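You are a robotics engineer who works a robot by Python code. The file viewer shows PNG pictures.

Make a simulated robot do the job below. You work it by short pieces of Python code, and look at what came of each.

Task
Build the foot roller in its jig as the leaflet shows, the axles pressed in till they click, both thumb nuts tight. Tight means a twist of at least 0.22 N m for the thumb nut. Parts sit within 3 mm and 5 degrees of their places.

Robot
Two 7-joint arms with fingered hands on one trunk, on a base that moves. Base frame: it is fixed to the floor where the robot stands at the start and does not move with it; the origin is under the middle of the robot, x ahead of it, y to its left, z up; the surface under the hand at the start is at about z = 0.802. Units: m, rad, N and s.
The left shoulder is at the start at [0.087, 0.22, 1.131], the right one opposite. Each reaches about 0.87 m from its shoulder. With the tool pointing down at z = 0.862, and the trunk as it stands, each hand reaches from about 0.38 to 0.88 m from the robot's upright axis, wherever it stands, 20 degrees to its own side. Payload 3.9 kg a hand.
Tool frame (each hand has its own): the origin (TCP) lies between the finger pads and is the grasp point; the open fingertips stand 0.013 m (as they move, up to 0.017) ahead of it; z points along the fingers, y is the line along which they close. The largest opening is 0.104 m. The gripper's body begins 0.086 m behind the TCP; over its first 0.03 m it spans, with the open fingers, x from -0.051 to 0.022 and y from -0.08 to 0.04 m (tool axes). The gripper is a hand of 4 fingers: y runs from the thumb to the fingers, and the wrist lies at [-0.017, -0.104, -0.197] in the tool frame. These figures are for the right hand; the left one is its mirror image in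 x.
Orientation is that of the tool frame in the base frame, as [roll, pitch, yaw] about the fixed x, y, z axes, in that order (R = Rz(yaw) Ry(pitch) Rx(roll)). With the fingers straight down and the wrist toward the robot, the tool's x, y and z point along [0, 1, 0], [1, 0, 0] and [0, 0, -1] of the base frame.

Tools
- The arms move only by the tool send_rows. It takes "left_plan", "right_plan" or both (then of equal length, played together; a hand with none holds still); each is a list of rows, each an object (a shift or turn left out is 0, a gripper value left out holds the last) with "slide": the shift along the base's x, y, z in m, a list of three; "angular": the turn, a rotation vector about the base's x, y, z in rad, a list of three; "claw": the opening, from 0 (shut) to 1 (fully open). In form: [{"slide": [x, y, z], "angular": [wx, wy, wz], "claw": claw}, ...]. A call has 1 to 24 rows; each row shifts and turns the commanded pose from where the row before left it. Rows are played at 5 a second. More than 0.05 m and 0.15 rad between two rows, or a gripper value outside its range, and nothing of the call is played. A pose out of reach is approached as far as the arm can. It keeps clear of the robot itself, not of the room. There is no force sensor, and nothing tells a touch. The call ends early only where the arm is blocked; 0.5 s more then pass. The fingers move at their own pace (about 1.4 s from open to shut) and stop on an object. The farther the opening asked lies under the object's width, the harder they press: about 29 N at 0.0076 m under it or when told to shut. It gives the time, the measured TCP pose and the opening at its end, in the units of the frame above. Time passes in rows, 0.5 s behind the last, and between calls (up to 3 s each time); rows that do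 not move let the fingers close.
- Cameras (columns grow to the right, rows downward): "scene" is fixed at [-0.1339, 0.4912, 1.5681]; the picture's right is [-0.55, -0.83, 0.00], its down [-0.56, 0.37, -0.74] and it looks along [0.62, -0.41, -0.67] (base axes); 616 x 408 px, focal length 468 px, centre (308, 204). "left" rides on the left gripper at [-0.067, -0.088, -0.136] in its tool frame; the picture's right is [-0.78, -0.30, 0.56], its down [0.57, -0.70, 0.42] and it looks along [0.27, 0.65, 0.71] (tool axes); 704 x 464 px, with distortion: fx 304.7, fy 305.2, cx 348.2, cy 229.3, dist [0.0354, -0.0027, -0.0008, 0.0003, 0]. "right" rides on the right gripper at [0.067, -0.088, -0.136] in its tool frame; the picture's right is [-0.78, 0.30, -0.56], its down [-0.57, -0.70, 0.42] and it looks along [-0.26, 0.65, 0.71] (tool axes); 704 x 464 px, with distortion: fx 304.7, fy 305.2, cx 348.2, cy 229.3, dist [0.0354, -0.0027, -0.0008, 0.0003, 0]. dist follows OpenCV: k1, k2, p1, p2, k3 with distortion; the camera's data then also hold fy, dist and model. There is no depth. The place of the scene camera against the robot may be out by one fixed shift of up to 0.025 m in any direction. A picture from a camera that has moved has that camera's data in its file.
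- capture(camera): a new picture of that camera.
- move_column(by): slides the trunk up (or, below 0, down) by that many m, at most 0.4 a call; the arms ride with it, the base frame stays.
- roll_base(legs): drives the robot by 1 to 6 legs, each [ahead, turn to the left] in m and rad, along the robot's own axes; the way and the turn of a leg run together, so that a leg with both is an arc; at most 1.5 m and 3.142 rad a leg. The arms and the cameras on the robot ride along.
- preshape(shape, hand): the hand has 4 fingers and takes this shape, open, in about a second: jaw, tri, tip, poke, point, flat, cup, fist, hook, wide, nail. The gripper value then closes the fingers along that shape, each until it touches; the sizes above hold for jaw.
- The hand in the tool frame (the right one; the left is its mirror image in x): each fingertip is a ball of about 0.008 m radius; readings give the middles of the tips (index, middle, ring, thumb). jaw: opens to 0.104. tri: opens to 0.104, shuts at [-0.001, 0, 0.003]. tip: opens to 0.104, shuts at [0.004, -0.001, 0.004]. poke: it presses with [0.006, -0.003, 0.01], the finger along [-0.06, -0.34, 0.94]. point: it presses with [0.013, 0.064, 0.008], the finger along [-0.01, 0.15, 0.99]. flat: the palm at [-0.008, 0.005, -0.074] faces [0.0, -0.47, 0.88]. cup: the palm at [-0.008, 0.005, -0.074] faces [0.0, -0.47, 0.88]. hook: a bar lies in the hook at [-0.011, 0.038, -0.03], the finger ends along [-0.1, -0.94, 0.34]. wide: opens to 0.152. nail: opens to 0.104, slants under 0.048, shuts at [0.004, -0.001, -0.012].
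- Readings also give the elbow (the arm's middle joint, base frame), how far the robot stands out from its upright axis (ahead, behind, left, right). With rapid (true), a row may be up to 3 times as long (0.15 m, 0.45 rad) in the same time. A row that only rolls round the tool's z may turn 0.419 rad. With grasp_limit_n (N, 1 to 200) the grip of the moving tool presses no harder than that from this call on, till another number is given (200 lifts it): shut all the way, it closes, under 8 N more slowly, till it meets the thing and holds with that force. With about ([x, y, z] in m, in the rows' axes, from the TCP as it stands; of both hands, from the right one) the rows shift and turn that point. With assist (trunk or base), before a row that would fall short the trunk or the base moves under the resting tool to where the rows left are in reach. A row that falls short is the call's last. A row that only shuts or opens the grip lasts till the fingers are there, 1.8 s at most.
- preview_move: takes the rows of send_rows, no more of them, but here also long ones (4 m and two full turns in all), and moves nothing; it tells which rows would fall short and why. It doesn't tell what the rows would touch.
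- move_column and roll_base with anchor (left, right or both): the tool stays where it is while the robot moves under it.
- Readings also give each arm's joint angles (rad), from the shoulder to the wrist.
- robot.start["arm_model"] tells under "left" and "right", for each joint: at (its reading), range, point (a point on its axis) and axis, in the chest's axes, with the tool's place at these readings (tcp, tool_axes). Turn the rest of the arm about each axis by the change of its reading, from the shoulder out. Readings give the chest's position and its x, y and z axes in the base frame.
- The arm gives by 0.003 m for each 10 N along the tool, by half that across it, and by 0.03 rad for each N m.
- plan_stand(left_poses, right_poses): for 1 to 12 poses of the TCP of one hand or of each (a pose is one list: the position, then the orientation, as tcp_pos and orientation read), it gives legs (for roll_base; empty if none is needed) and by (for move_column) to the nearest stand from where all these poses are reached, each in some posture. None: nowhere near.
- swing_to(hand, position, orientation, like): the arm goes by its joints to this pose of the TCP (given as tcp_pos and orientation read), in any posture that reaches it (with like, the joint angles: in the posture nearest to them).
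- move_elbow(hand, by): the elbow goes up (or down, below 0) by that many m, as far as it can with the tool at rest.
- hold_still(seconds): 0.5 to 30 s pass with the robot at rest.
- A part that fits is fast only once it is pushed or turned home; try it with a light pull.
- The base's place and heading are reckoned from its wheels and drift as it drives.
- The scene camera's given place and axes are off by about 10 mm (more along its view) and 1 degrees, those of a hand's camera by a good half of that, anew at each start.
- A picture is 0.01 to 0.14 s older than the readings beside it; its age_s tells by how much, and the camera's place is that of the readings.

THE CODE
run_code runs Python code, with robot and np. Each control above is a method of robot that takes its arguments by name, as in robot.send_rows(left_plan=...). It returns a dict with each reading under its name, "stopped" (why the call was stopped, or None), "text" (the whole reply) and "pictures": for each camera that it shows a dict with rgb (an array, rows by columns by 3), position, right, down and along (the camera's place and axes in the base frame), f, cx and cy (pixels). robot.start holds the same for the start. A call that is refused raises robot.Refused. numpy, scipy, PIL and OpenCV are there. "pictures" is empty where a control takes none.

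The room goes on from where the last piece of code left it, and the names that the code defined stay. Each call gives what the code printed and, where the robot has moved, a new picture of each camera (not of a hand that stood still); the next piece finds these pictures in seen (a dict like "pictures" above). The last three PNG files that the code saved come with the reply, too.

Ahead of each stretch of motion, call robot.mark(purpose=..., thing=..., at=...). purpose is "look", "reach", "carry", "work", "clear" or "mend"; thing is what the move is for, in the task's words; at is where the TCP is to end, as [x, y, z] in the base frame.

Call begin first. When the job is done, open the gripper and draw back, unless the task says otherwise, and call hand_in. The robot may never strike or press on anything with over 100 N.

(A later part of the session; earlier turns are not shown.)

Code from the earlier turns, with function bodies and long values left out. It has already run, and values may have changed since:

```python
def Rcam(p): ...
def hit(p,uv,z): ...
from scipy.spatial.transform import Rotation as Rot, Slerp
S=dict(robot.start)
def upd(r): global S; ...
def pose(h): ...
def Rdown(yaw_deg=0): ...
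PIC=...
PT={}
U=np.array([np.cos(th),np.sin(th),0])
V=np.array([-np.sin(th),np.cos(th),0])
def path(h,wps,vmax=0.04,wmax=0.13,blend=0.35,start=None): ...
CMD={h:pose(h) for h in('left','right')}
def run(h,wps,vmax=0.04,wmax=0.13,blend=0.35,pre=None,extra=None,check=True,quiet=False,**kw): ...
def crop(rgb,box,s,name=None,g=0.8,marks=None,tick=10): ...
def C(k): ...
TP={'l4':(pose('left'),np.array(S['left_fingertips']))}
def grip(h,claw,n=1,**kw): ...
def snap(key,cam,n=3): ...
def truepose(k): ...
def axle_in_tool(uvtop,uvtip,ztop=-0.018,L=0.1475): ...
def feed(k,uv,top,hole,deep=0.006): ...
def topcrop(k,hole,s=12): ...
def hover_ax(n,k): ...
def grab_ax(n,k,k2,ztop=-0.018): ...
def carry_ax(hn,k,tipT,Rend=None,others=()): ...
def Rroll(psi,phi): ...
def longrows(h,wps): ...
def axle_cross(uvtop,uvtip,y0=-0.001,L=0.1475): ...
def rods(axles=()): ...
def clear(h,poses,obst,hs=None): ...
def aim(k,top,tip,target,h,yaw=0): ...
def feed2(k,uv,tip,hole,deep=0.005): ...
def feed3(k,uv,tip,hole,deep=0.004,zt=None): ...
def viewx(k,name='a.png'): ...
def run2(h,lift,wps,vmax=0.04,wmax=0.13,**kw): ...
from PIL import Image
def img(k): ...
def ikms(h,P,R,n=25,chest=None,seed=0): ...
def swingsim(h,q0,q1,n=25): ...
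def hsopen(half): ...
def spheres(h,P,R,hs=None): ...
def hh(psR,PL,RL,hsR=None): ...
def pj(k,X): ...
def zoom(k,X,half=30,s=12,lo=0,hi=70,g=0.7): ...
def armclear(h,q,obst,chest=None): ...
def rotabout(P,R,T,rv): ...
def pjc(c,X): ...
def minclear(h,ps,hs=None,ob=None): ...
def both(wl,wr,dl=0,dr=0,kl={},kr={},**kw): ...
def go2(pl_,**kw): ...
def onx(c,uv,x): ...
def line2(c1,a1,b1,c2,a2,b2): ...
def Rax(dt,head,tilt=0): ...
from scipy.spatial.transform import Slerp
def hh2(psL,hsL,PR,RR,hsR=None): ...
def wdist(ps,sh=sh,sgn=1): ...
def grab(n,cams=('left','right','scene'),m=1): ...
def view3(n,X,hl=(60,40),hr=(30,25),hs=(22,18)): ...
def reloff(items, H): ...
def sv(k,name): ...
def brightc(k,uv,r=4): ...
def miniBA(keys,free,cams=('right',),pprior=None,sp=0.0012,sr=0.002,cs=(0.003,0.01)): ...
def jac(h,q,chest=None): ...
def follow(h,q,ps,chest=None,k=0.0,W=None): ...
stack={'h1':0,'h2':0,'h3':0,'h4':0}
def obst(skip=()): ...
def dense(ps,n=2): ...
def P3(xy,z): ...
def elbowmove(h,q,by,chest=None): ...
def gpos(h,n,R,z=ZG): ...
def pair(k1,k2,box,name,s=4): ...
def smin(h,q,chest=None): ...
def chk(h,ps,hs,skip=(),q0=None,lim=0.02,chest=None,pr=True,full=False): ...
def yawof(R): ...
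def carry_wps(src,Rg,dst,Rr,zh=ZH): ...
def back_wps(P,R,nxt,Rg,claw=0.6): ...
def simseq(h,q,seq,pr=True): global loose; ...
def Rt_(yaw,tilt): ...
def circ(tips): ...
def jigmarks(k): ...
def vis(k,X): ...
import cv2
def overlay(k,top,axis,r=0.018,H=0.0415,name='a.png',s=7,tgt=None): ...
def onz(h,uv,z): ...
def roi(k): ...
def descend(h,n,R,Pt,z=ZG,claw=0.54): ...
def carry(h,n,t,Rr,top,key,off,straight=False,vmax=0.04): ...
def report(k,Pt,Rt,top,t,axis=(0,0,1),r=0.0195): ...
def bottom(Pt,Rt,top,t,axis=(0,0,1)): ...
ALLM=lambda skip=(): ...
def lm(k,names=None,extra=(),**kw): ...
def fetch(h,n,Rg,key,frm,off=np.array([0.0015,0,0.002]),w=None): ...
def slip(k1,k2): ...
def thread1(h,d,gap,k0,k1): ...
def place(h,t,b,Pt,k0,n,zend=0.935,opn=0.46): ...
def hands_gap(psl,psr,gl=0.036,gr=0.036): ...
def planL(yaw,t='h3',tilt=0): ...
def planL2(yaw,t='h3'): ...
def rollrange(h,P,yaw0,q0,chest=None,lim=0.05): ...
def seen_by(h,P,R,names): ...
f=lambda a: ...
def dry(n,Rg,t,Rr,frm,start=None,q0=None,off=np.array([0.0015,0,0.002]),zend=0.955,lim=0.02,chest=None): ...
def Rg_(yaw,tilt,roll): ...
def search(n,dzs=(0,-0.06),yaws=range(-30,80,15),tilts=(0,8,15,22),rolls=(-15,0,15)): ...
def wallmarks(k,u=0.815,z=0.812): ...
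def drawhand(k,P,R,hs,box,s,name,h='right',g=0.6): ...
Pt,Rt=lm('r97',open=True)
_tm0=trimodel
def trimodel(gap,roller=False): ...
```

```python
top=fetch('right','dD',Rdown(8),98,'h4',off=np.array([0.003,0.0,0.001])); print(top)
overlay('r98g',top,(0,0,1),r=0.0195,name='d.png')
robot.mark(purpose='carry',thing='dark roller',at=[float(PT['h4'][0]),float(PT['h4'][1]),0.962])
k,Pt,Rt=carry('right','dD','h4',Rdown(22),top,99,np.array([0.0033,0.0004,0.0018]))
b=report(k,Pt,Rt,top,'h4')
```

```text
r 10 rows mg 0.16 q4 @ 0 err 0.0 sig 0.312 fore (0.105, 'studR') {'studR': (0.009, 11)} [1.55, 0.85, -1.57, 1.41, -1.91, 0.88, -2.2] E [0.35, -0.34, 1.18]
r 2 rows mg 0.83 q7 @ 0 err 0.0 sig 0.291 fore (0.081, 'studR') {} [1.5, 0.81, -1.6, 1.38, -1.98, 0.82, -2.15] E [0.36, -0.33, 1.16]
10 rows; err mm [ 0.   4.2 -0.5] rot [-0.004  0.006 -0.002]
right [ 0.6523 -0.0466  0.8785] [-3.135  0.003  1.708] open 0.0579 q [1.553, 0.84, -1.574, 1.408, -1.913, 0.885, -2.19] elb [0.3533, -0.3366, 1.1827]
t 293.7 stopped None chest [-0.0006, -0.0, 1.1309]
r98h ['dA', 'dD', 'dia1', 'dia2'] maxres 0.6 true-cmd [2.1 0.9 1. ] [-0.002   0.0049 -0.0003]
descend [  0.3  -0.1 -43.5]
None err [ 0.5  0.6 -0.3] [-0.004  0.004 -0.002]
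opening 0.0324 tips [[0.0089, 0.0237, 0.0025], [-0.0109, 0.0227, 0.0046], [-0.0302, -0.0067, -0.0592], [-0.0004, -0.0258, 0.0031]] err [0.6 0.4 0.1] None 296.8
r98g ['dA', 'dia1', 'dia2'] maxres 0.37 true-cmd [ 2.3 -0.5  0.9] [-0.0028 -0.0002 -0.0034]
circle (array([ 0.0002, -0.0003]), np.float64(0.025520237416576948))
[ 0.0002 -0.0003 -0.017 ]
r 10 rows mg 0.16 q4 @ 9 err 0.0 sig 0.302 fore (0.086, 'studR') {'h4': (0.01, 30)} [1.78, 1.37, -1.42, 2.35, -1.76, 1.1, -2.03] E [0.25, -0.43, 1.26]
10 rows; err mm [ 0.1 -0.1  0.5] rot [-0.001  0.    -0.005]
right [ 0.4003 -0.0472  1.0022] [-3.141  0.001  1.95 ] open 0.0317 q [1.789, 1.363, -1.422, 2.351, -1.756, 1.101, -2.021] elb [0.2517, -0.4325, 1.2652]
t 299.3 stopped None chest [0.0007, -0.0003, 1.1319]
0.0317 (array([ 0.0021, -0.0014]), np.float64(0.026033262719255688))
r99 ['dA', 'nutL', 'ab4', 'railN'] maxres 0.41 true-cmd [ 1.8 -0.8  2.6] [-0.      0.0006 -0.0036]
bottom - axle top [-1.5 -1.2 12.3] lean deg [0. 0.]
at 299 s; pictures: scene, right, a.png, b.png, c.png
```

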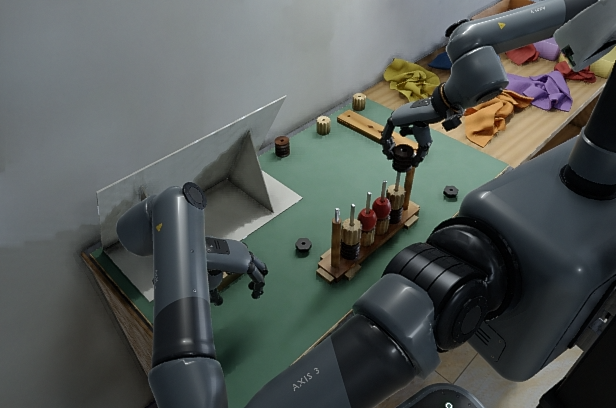

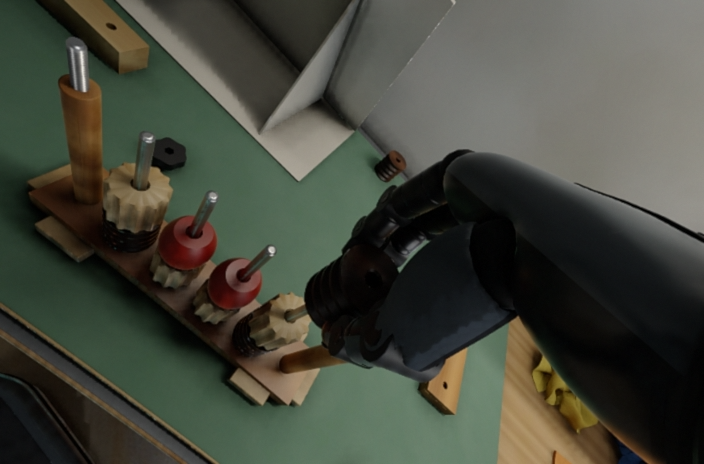

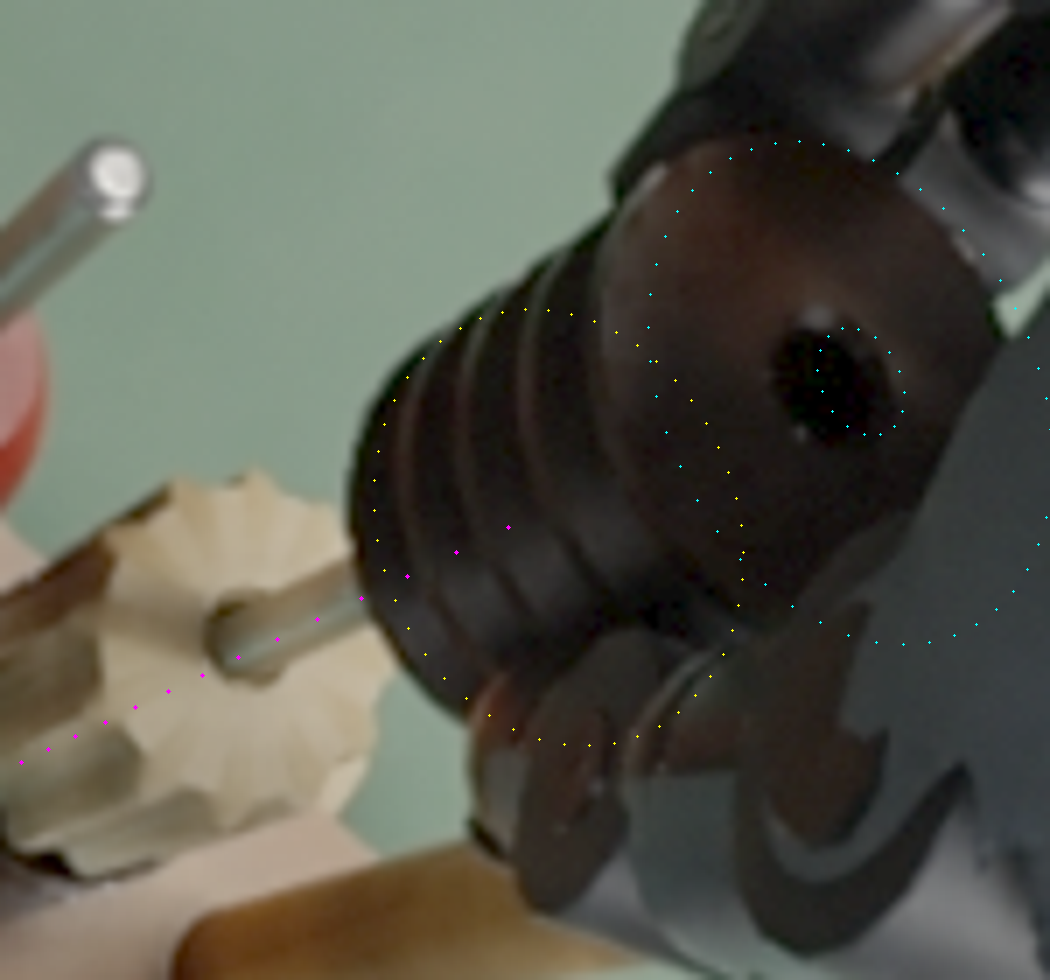

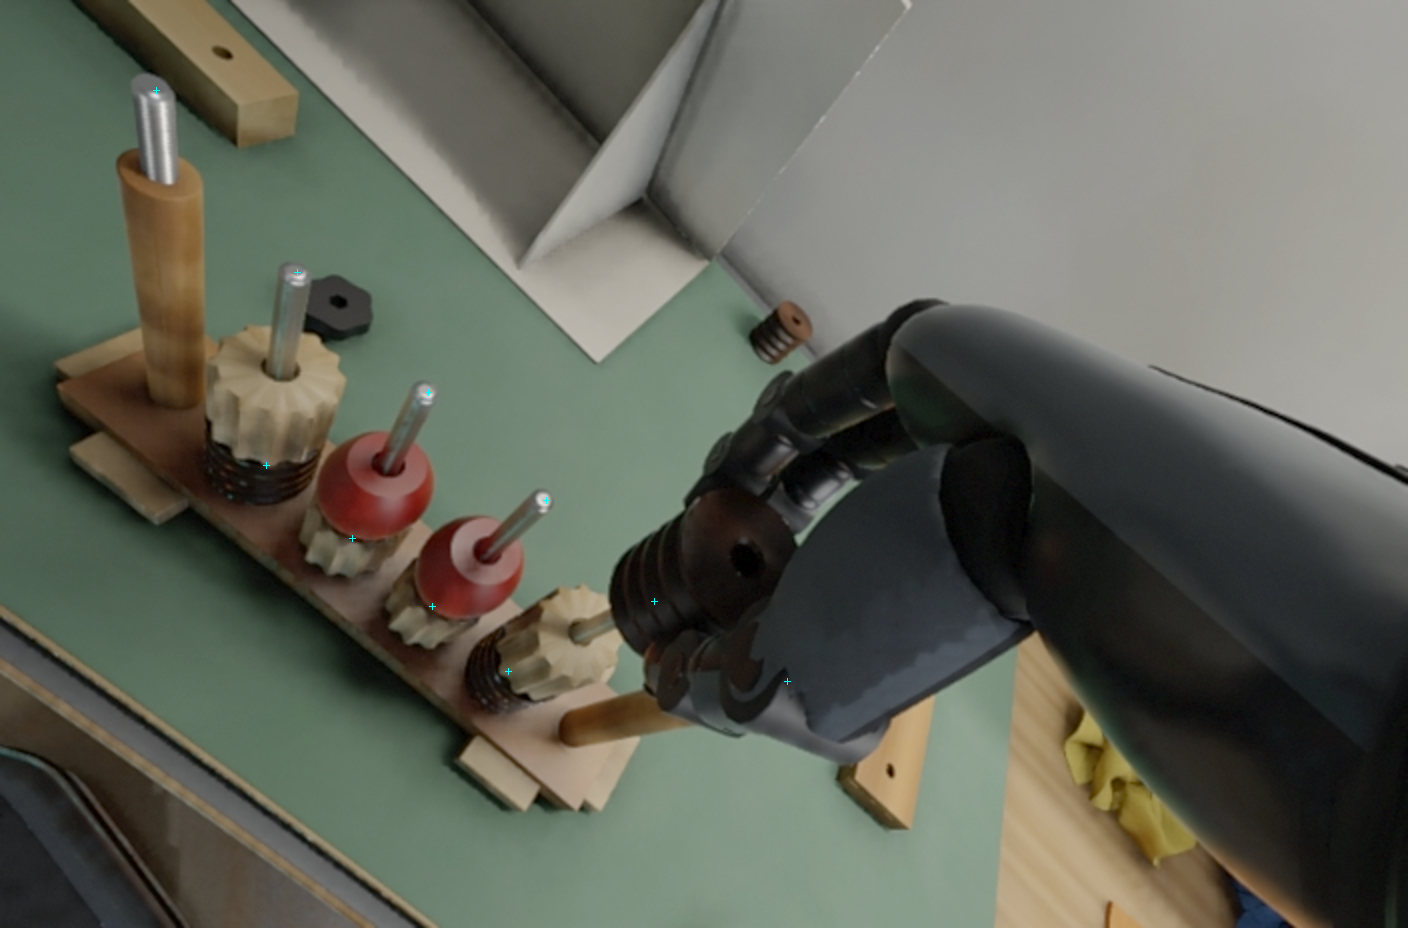

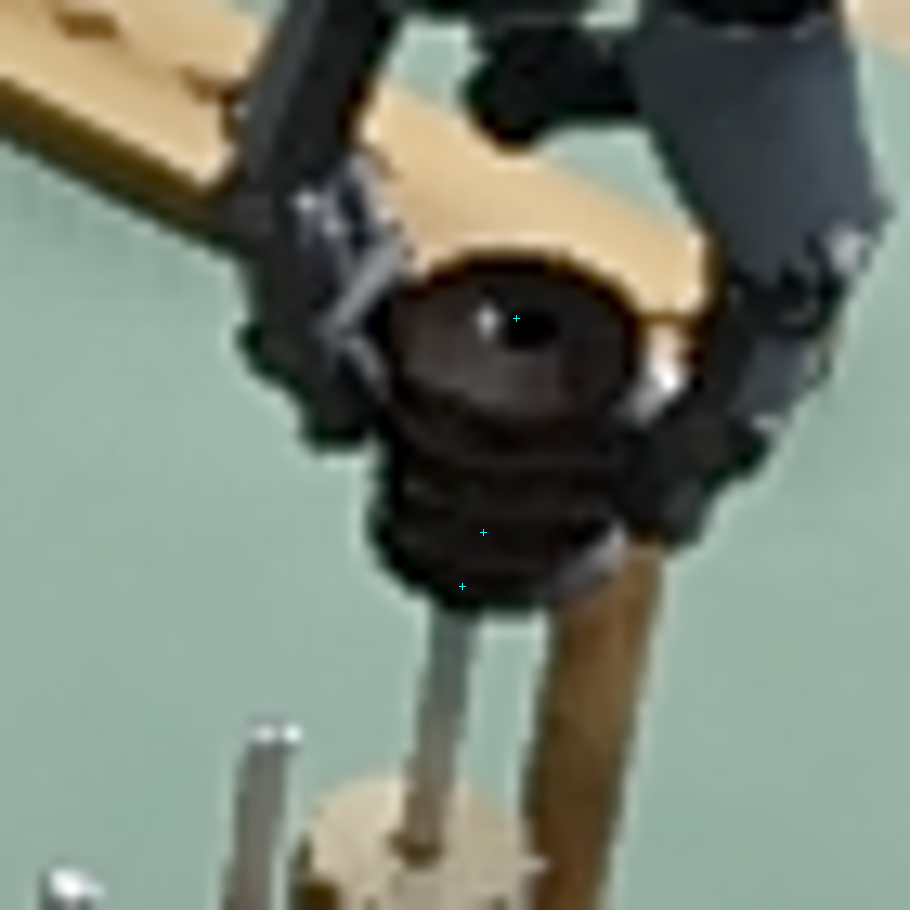

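```python
top=onz('right',(373.4,279.2),-0.017); print(top)
def axtips(k,names):
    out=[]
    for n in names:
        uv=pj(k,PT[n])[0]; o=brightc(k,uv,5); out.append((n,o,0.6)); print(n,np.round(o-uv,1))
    return out
ex=axtips('r99',['th1','th2','th3'])
Pt,Rt=lm('r99',extra=ex)
b=report('r99',Pt,Rt,top,'h4',r=0.02)
crop(img('l97'),(0,0,1,1),1)
snap('l99','left',3); crop(img('l99'),(90,10,230,130),7,'b.png',g=0.6,marks=pj('l99',[PT['th4'],PT['th3'],PT['studR'],PT['studL'],Pt+Rt.apply(top),Pt+Rt.apply(top+[0,0,0.0415])]))
```

```text
[ 0.0025 -0.002  -0.017 ]
th1 [1. 3.]
th2 [-0.   2.2]
th3 [-1.6  0.2]
r99 ['dA', 'nutL', 'ab4', 'railN'] maxres 1.82 true-cmd [ 2.  -0.1  3.8] [-0.0022  0.0034 -0.0044]
bottom - axle top [-3.9  1.  13.4] lean deg [0.2 0.1]
at 299 s; pictures: a.png, c.png, b.png
```

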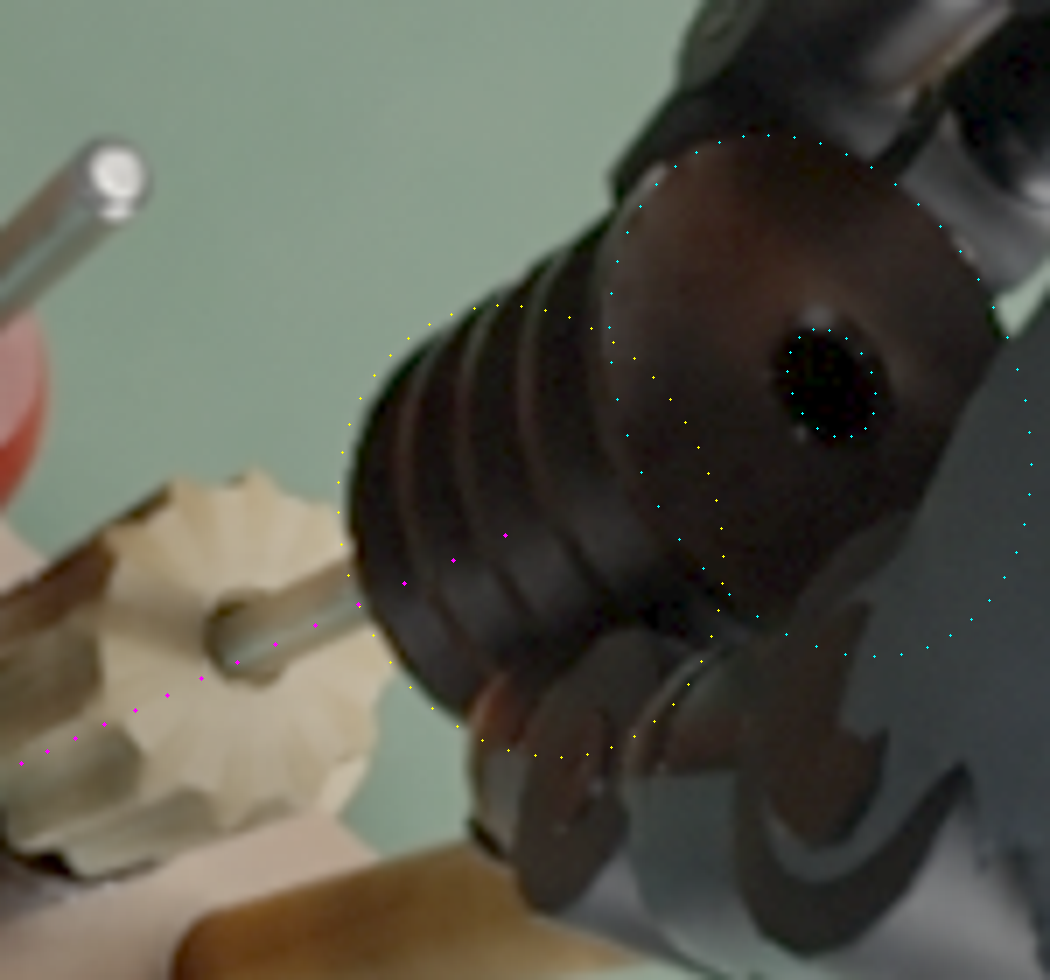

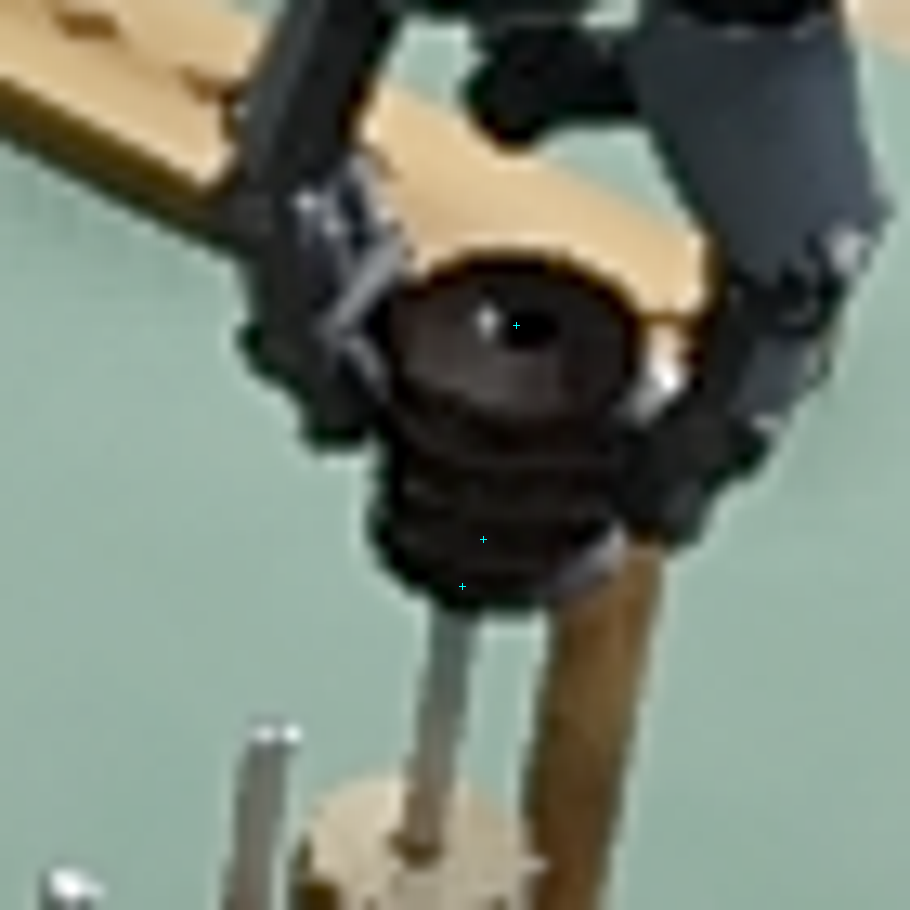

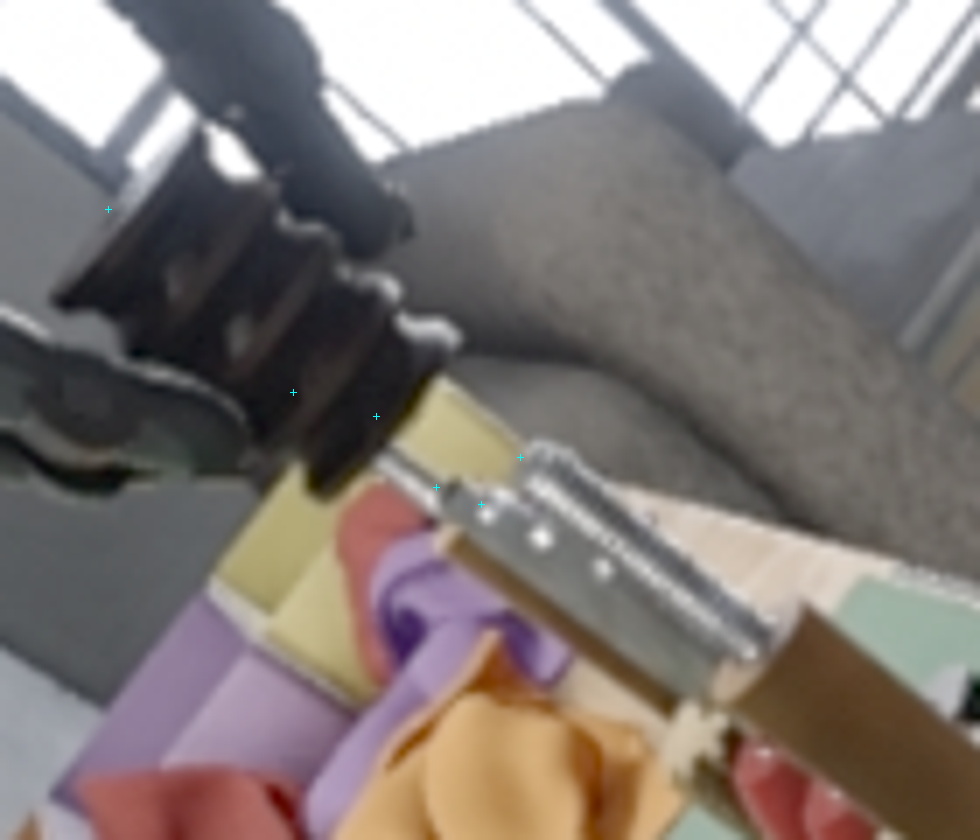

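```python
bb=np.array([-0.0035,-0.0009,0.0118])
ok=place('right','h4',bb,Pt-[0,0,0.001],'r99',100,zend=0.962); print(ok,stack)
crop(img('r100a'),(150,180,520,450),3,'a.png',g=0.65)
if ok: crop(img('r100c'),(150,180,520,450),3,'b.png',g=0.65)
```

```text
err mm [1.2 0.5 0.3] rot [ 0.001  0.006 -0.006] pos [ 0.4049 -0.0457  0.9772] open 0.0306 None 301.0
slip (0, 0, 0.95)
err mm [0.9 1.5 0.7] rot [ 0.001  0.006 -0.006] pos [ 0.4046 -0.0447  0.9599] open 0.0306 None 301.6
opening 0.0474 tips [[0.0095, 0.0316, 0.0042], [-0.0108, 0.0319, 0.004], [-0.03, -0.007, -0.0547], [0.0007, -0.0329, 0.0021]] err [1.  1.6 0.7] None 303.0
True {'h1': 2, 'h2': 2, 'h3': 2, 'h4': 3}
at 303 s; pictures: scene, right, a.png, b.png
```

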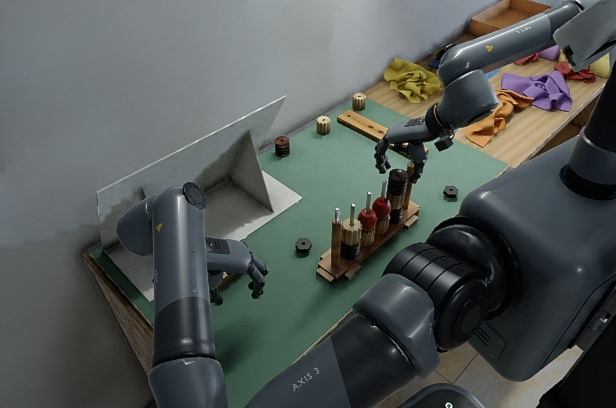

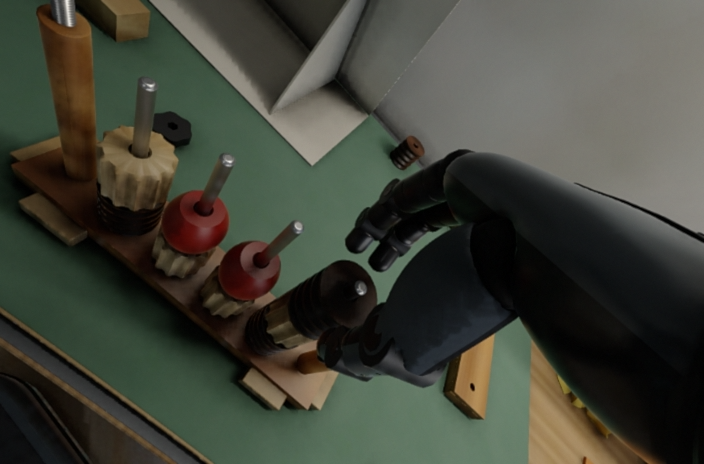

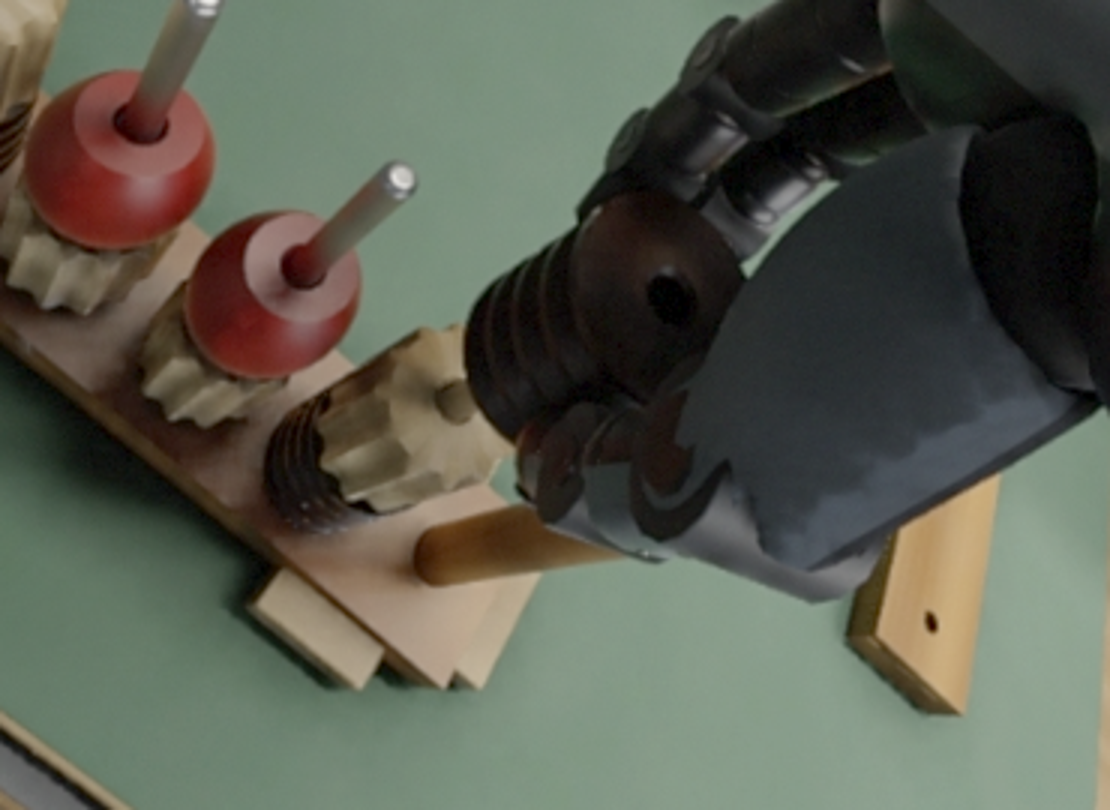

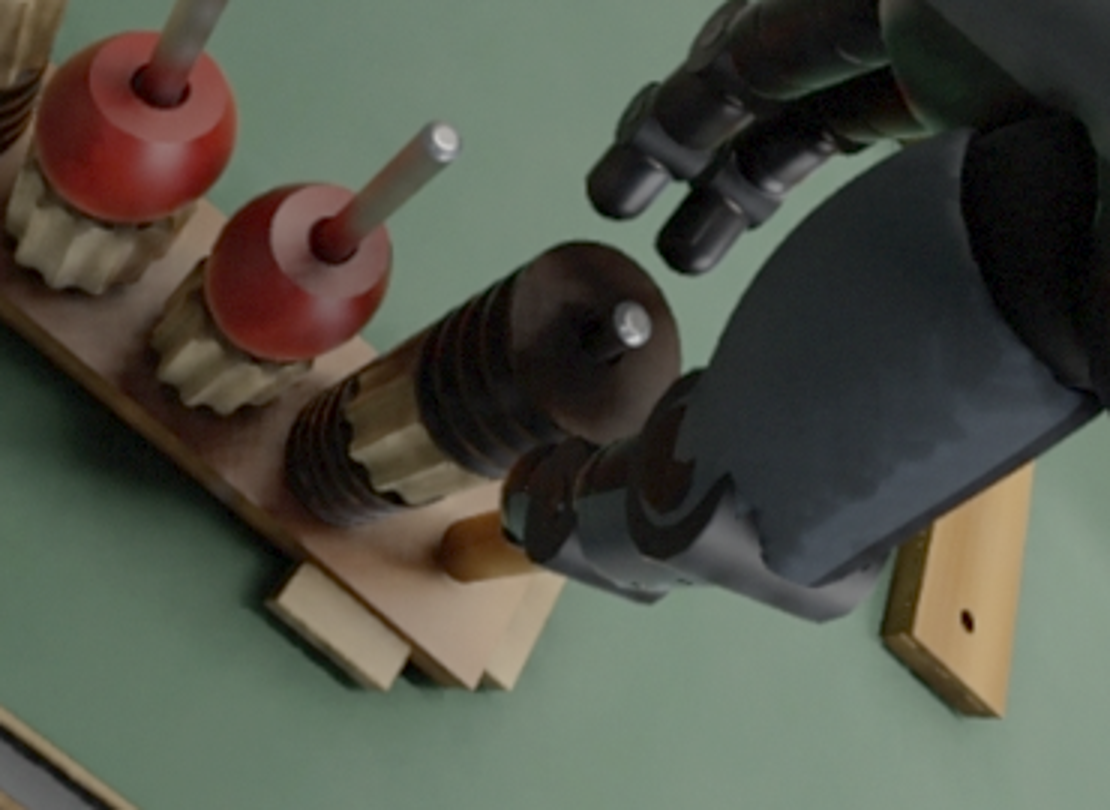

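```python
CT=np.array([-0.001,-0.001,0.0035])
def gp(n,Rg,zc=0.836): return P3(PT[n],zc)-Rg.apply(CT)
def rollmodel(Rg,gap=0.036,zc=0.836):
    L=trimodel(gap); ex=[]
    for t in np.linspace(0,2*np.pi,8,endpoint=False):
        for z in (0.8185,0.847):
            x=CT+Rg.inv().apply([0.013*np.cos(t),0.013*np.sin(t),z-zc]); ex.append((-x[0],x[1],x[2],0.0065))
    return np.vstack([L,ex])
def Rz(d): return Rot.from_euler('z',d,degrees=True)
def far_in(P,R,n,Rg,claw=0.52,zh=0.882,zc=0.836):
    sl=Slerp([0,1],Rot.concatenate([R,Rg])); g=gp(n,Rg,zc); hov=P3(g-0.006*U,zh); up=P3(P+0.004*U,0.995)
    mid=up+0.55*(hov-up); mid[2]=0.975
    return [(up,R,0.46),(P3(P+0.05*U,1.01),sl(0.1),claw),(mid,sl(0.65),claw),(hov,Rg,claw)]
def far_out(P,Rg,dst,Rr):
    sl=Slerp([0,1],Rot.concatenate([Rg,Rr])); pre=dst+0.055*U+[0,0,0.012]
    up=P+np.array([0,0,0.05])-0.018*U; mid=P+0.55*(pre-P); mid[2]=0.985
    return [(up,Rg,0),(mid,sl(0.55),0),(pre,sl(0.97),0),(dst,Rr,0)]
def dry2(n,Rg,t,dyaw,frm,start,q0,chest,zrel=0.972,lim=0.016):
    P,R=start; w=far_in(P,R,n,Rg)
    _,ps=path('right',w,start=start); q=chk('right',ps,trimodel(0.053),[frm,'st'+frm],q0,lim=lim,chest=chest)
    g=gp(n,Rg); _,p2=path('right',[(P3(g,0.865),Rg),(g,Rg)],start=ps[-1]); q=chk('right',p2,trimodel(0.052),[n],q,lim=lim,chest=chest)
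    Rr=Rz(dyaw)*Rg; dst=P3(PT[t],0.979+0.024)-Rr.apply(CT)
    _,p3=path('right',far_out(g,Rg,dst,Rr),start=p2[-1]); q=chk('right',p3,rollmodel(Rg),[n],q,lim=lim,chest=chest)
    _,p4=path('right',[(P3(dst,zrel),Rr,0)],start=p3[-1]); q=chk('right',p4,trimodel(0.047),[n,t],q,lim=lim,chest=chest)
    return p4[-1],q
ch=np.array(S['chest position'])+[0,0,-0.08]
ql=np.array(S['left_joint angles']); Pl,Rl=CMD['left']
print('left',np.round(follow('left',ql,[(Pl+[0,0,-0.08+0.01*i],Rl) for i in range(9)],ch)[-1],2))
P,R=CMD['right']; q0=follow('right',S['right_joint angles'],[(P+[0,0,-0.08+0.01*i],R) for i in range(9)],ch)[-1]; print(np.round(q0,2))
print('lB'); st,q=dry2('lB',Rg_(-15,10,0),'h3',0,'h4',CMD['right'],q0,ch)
print('lH'); st,q=dry2('lH',Rg_(-25,17,5),'h2',10,'h3',st,q,ch)
print('dA'); st,q=dry2('dA',Rg_(12,17,0),'h1',0,'h2',st,q,ch)
```

```text
left [-0.21  1.37  0.48  2.1   2.19 -1.73 -1.24]
[ 1.83  1.39 -1.36  2.31 -1.64  1.14 -2.1 ]
lB
r 13 rows mg 0.23 q4 @ 0 err 0.0 sig 0.277 fore (0.125, 'studR') {'studR': (0.008, 11)} [1.64, 0.7, -1.55, 0.94, -1.99, 0.98, -2.09] E [0.37, -0.29, 1.12]
r 2 rows mg 0.84 q5 @ 1 err 0.0 sig 0.257 fore (0.108, 'studR') {} [1.58, 0.64, -1.57, 0.88, -2.02, 0.92, -2.06] E [0.37, -0.28, 1.1]
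r 14 rows mg 0.28 q6 @ 13 err 0.0 sig 0.272 fore (0.116, 'studR') {'h3': (0.012, 33)} [2.1, 0.91, -1.35, 2.16, -1.7, 1.72, -1.24] E [0.3, -0.31, 1.25]
r 1 rows mg 0.31 q6 @ 0 err 0.0 sig 0.475 fore (0.173, 'h2') {} [2.06, 0.87, -1.4, 2.19, -1.77, 1.7, -1.17] E [0.31, -0.3, 1.24]
lH
r 16 rows mg 0.3 q6 @ 0 err 0.0 sig 0.224 fore (0.117, 'studR') {} [1.55, 0.87, -1.57, 0.84, -2.02, 0.76, -2.08] E [0.35, -0.34, 1.1]
r 2 rows mg 0.72 q4 @ 1 err 0.0 sig 0.2 fore (0.12, 'rail3') {'wall': (0.011, 1)} [1.49, 0.8, -1.58, 0.76, -2.04, 0.7, -2.06] E [0.36, -0.33, 1.08]
r 17 rows mg 0.23 q6 @ 16 err 0.0 sig 0.218 fore (0.11, 'studR') {'wall': (0.014, 2), 'h2': (0.012, 33)} [2.13, 0.73, -1.32, 2.14, -1.81, 1.78, -1.06] E [0.32, -0.26, 1.26]
r 1 rows mg 0.24 q6 @ 0 err 0.0 sig 0.481 fore (0.166, 'studL') {} [2.1, 0.68, -1.38, 2.17, -1.87, 1.77, -0.98] E [0.33, -0.25, 1.24]
dA
r 12 rows mg 0.24 q6 @ 0 err 0.0 sig 0.233 fore (0.065, 'plate') {'wall': (0.014, 7)} [1.64, 0.59, -1.53, 1.02, -2.0, 0.7, -2.26] E [0.38, -0.26, 1.11]
r 2 rows mg 0.75 q7 @ 0 err 0.0 sig 0.211 fore (0.062, 'studR') {'wall': (0.008, 7)} [1.59, 0.53, -1.55, 0.96, -2.05, 0.64, -2.23] E [0.38, -0.25, 1.09]
r 13 rows mg 0.34 q4 @ 12 err 0.0 sig 0.225 fore (0.068, 'plate') {'plate': (0.008, 4), 'wall': (0.011, 7), 'h1': (0.012, 33)} [2.13, 0.77, -1.3, 2.17, -1.88, 1.49, -1.4] E [0.31, -0.27, 1.26]
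r 1 rows mg 0.31 q4 @ 0 err 0.0 sig 0.455 fore (0.172, 'studL') {} [2.1, 0.72, -1.36, 2.2, -1.95, 1.48, -1.32] E [0.32, -0.26, 1.25]
at 303 s; pictures: none, as the robot has not moved
```

```python
Rg=Rg_(-12,10,0); n='lB'; P,R=CMD['right']; off=np.array([0.002,0,0.001])
w=far_in(P,R,n,Rg); hov=w[-1][0]-off
w=w[:2]+[(P3(w[2][0],1.0),w[2][1],0.52),(hov+[0,0,0.08],Rg,0.52)]
_,ps=path('right',w); o=chk('right',ps,trimodel(0.053),['h4','sth4'],full=True,lim=0.02)
assert o[1]>0.05 and o[2]>0.2
robot.mark(purpose='reach',thing='light roller',at=[float(x) for x in gp(n,Rg)])
run('right',w)
p0=pose('right')[0]; l0=pose('left')[0]
r=upd(robot.move_column(by=-0.08,anchor='left')); print(r['stopped'],r['clock'],S['chest position'],pose('right')[0]-p0,pose('left')[0]-l0,S['right_joint angles'],S['left_joint angles'])
CMD['right']=(CMD['right'][0]+[0,0,-0.08],CMD['right'][1])
grab(101,('right','scene'),2); Pt,Rt=lm('r101',open=True)
crop(img('r101'),(0,0,704,464),2,'a.png',g=0.65,marks=np.vstack([pj('r101',[PT[x] for x in ALLM()]),wallmarks('r101')]))
```

```text
r 12 rows mg 0.16 q4 @ 0 err 0.0 sig 0.279 fore (0.157, 'plate') {'studR': (0.008, 11)} [1.62, 0.73, -1.52, 0.97, -1.99, 0.95, -2.14] E [0.37, -0.3, 1.19]
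12 rows; err mm [1.2 1.2 0.4] rot [-0.001  0.001 -0.   ]
right [ 0.7824 -0.1192  0.9614] [2.968 0.001 1.361] open 0.0525 q [1.611, 0.716, -1.51, 0.96, -1.991, 0.953, -2.143] elb [0.364, -0.2995, 1.1905]
t 305.9 stopped None chest [-0.0004, -0.0011, 1.1335]
None 307.6 [-0.0002, 0.0008, 1.0535] [-0.0006  0.0001 -0.0799] [0.0002 0.     0.0004] [1.628, 0.716, -1.548, 0.962, -1.97, 0.937, -2.133] [-0.218, 1.374, 0.492, 2.103, 2.19, -1.735, -1.239]
Traceback (most recent call last):
  File "code195", line 12, in <module>
    grab(101,('right','scene'),2); Pt,Rt=lm('r101',open=True)
                                         ~~^^^^^^^^^^^^^^^^^^
  File "code159", line 23, in lm
    Pt,Rt=truepose(k); res=[np.linalg.norm(pj(k,PT[o[0]])[0]-o[2]) for o in OBS if o[1]==k]
          ~~~~~~~~^^^
  File "code34", line 7, in truepose
    c=C(k);t=toolcam(PIC[k][0]); R=Rcam(c)@Rcam(t).T
             ~~~~~~~^^^^^^^^^^^
  File "code22", line 10, in toolcam
    q=dict(PIC['l0' if h=='left' else 'r0'][1]); q['position']=CT[h][0]; q['right'],q['down'],q['along']=CT[h][1].T; return corr(h,q,c)
                                                               ~~^^^
IndexError: only integers, slices (`:`), ellipsis (`...`), numpy.newaxis (`None`) and integer or boolean arrays are valid indices
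at 308 s; pictures: scene, right
```

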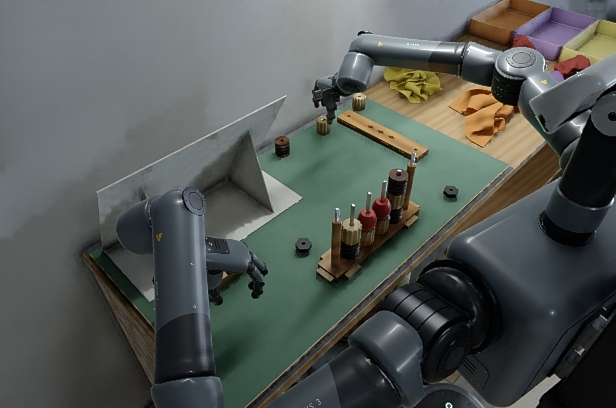

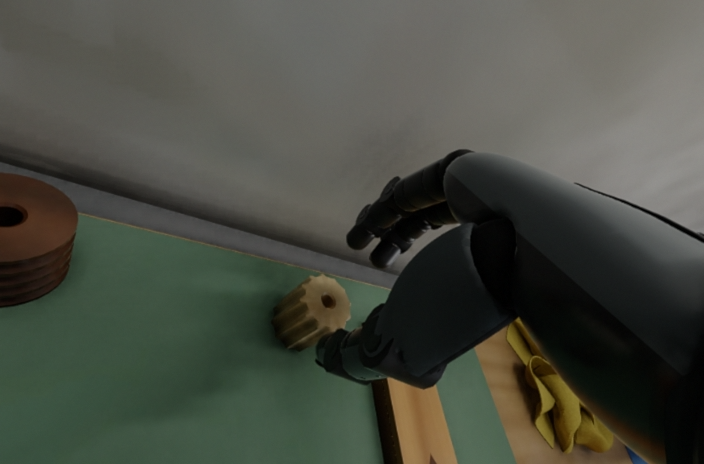

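```python
CT={}
for h_,k_ in(('left','l0'),('right','r0')):
    R_=Rot.from_euler('xyz',robot.start[h_+'_orientation']).as_matrix()
    CT[h_]=(np.array([-0.067 if h_=='left' else 0.067,-0.088,-0.136]),R_.T@Rcam(PIC[k_][1]))
print('check r99',np.round(truepose('r99')[0]-TP['r99'][2][0],4))
GC=np.array([-0.001,-0.001,0.0035])
def gp(n,Rg,zc=0.836): return P3(PT[n],zc)-Rg.apply(GC)
def rollmodel(Rg,gap=0.036,zc=0.836):
    L=trimodel(gap); ex=[]
    for t in np.linspace(0,2*np.pi,8,endpoint=False):
        for z in (0.8185,0.847):
            x=GC+Rg.inv().apply([0.013*np.cos(t),0.013*np.sin(t),z-zc]); ex.append((-x[0],x[1],x[2],0.0065))
    return np.vstack([L,ex])
Pt,Rt=lm('r101',open=True)
crop(img('r101'),(0,100,500,464),3,'a.png',g=0.6,marks=np.vstack([pj('r101',[PT[x] for x in ALLM()]),wallmarks('r101')]))
print(np.round((gp('lB',Rg)-Pt)*1000,1))
for uv in ((100,191),(200,219),(300,248),(385,272)): print(np.round(hit(C('r101'),np.array(uv,float),0.812)@U,4),end=' ')
for uv in ((100,218),(200,242),(300,267)): print('mat',np.round(hit(C('r101'),np.array(uv,float),0.812)@U,4),end=' ')
```

```text
check r99 [ 0.002  -0.0001  0.0038]
r101 ['dA', 'lB'] maxres 0.11 true-cmd [2.3 0.3 3.9] [-0.005  -0.0021 -0.0022]
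[  5.6   0.9 -45.3]
0.8142 0.8156 0.8167 0.8191 mat 0.7956 mat 0.7968 mat 0.7977
at 308 s; pictures: a.png
```

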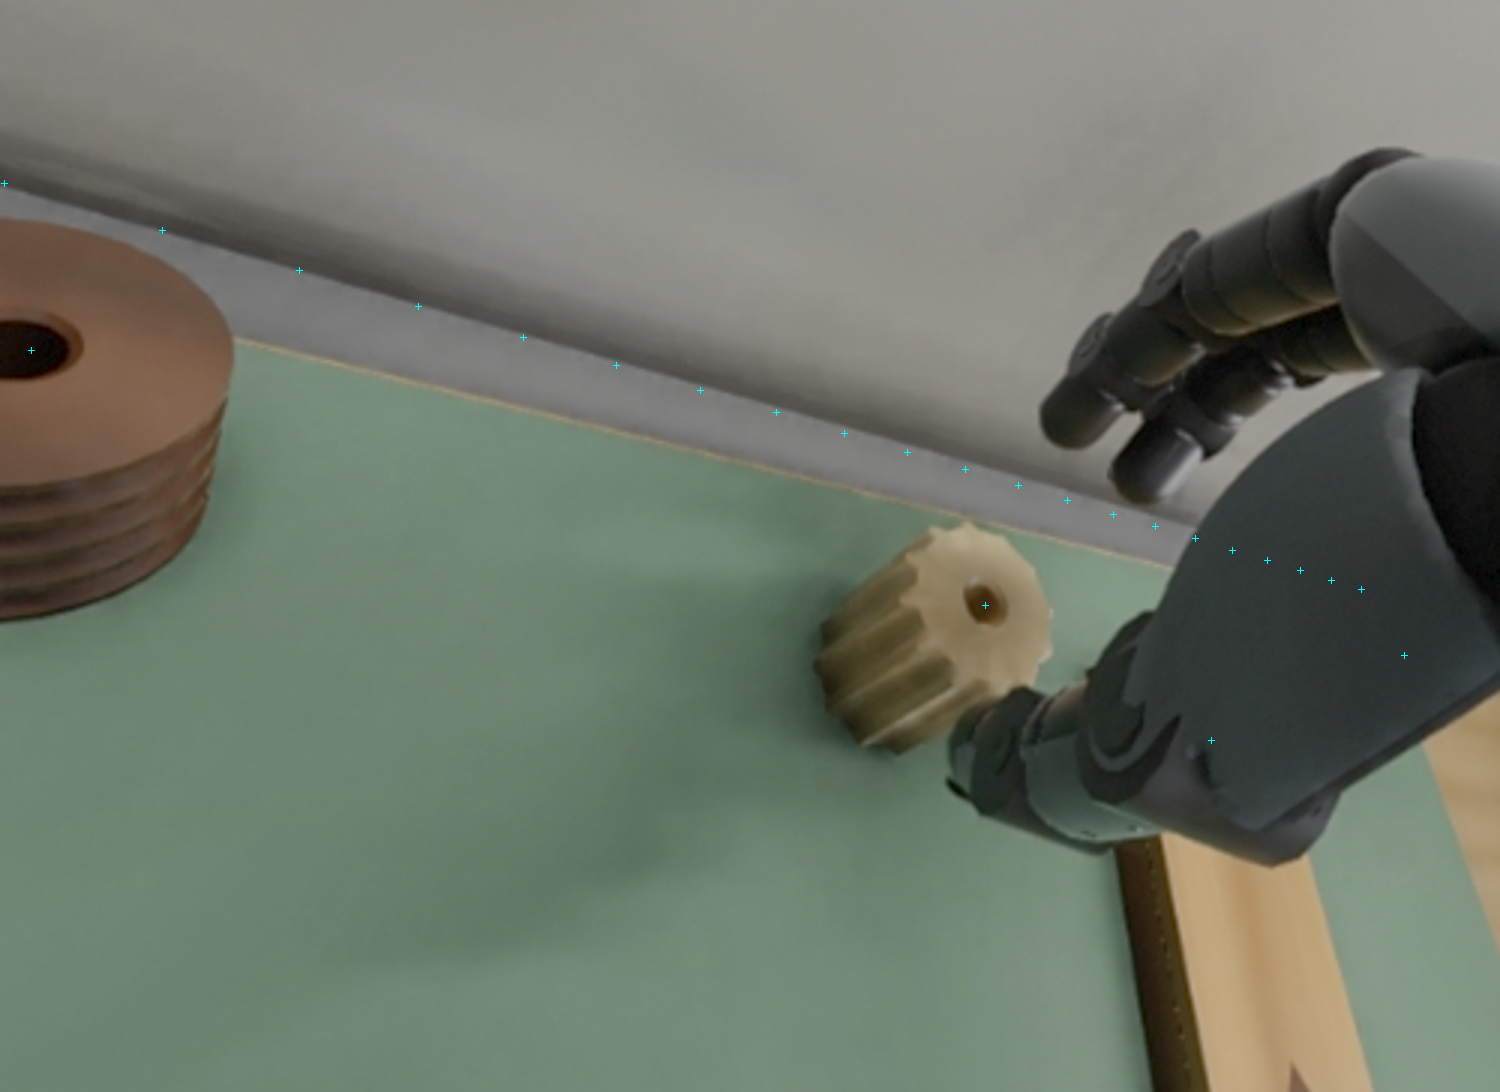

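```python
def descend2(n,Rg,Pt,claw=0.52,zc=0.836,dd=(0,0,0)):
    h='right'; d=gp(n,Rg,zc)-Pt+np.array(dd); print('descend',np.round(d*1000,1)); assert np.linalg.norm(d[:2])<0.011
    f=np.array([0.13,0.24,0.26,0.23,0.14])
    rows=[{'slide':[float(d[0]*a),float(d[1]*a),float(d[2]*b)],'claw':claw} for a,b in zip([0.5,0.45,0.05,0,0],f)]
    r=upd(robot.send_rows(right_plan=rows)); CMD[h]=(CMD[h][0]+d,CMD[h][1])
    p,Rm=pose(h); print(r['stopped'],'err',np.round((p-CMD[h][0])*1000,1),np.round((Rm*CMD[h][1].inv()).as_rotvec(),3))
    assert r['stopped'] is None
descend2('lB',Rg,Pt,dd=(-0.0003,0,0.0007))
snap('r102h','right',2); Pt,Rt=lm('r102h',open=True)
print('roller in tool',Rt.inv().apply(PT['lB']-Pt), np.round((gp('lB',Rg)-Pt)*1000,1))
grip('right',0.0,grasp_limit_n=10)
snap('r102g','right',3); Pt,Rt=lm('r102g',ALLM(['lB']))
ax=Rt.inv().apply([0,0,-1.]); top=Rt.inv().apply(PT['lB']-Pt); print(top,ax,circ(np.array(S['right_fingertips'])))
overlay('r102h',top,ax,r=0.0195,name='a.png'); overlay('r102g',top,ax,r=0.0195,name='b.png')
```

```text
descend [  5.3   0.9 -44.6]
None err [0.6 0.2 0.7] [-0.001  0.    -0.001]
r102h [] maxres 0 true-cmd [ 1.8 -0.5 -0. ] [-0.0034 -0.0023 -0.002 ]
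roller in tool [-0.0002  0.0033 -0.0167] [0.8 0.7 3.3]
opening 0.0331 tips [[0.0087, 0.0238, 0.0043], [-0.0113, 0.0238, 0.0042], [-0.03, -0.0071, -0.0566], [0.0001, -0.0272, 0.0023]] err [0.4 0.1 1. ] None 310.2
r102g [] maxres 0 true-cmd [ 1.7 -0.6  0.2] [-0.0034 -0.0024 -0.0024]
[-0.      0.0033 -0.0165] [ 0.0028 -0.1767  0.9843] (array([-0.0013, -0.0007]), np.float64(0.02649818597956495))
at 310 s; pictures: scene, right, a.png, b.png
```

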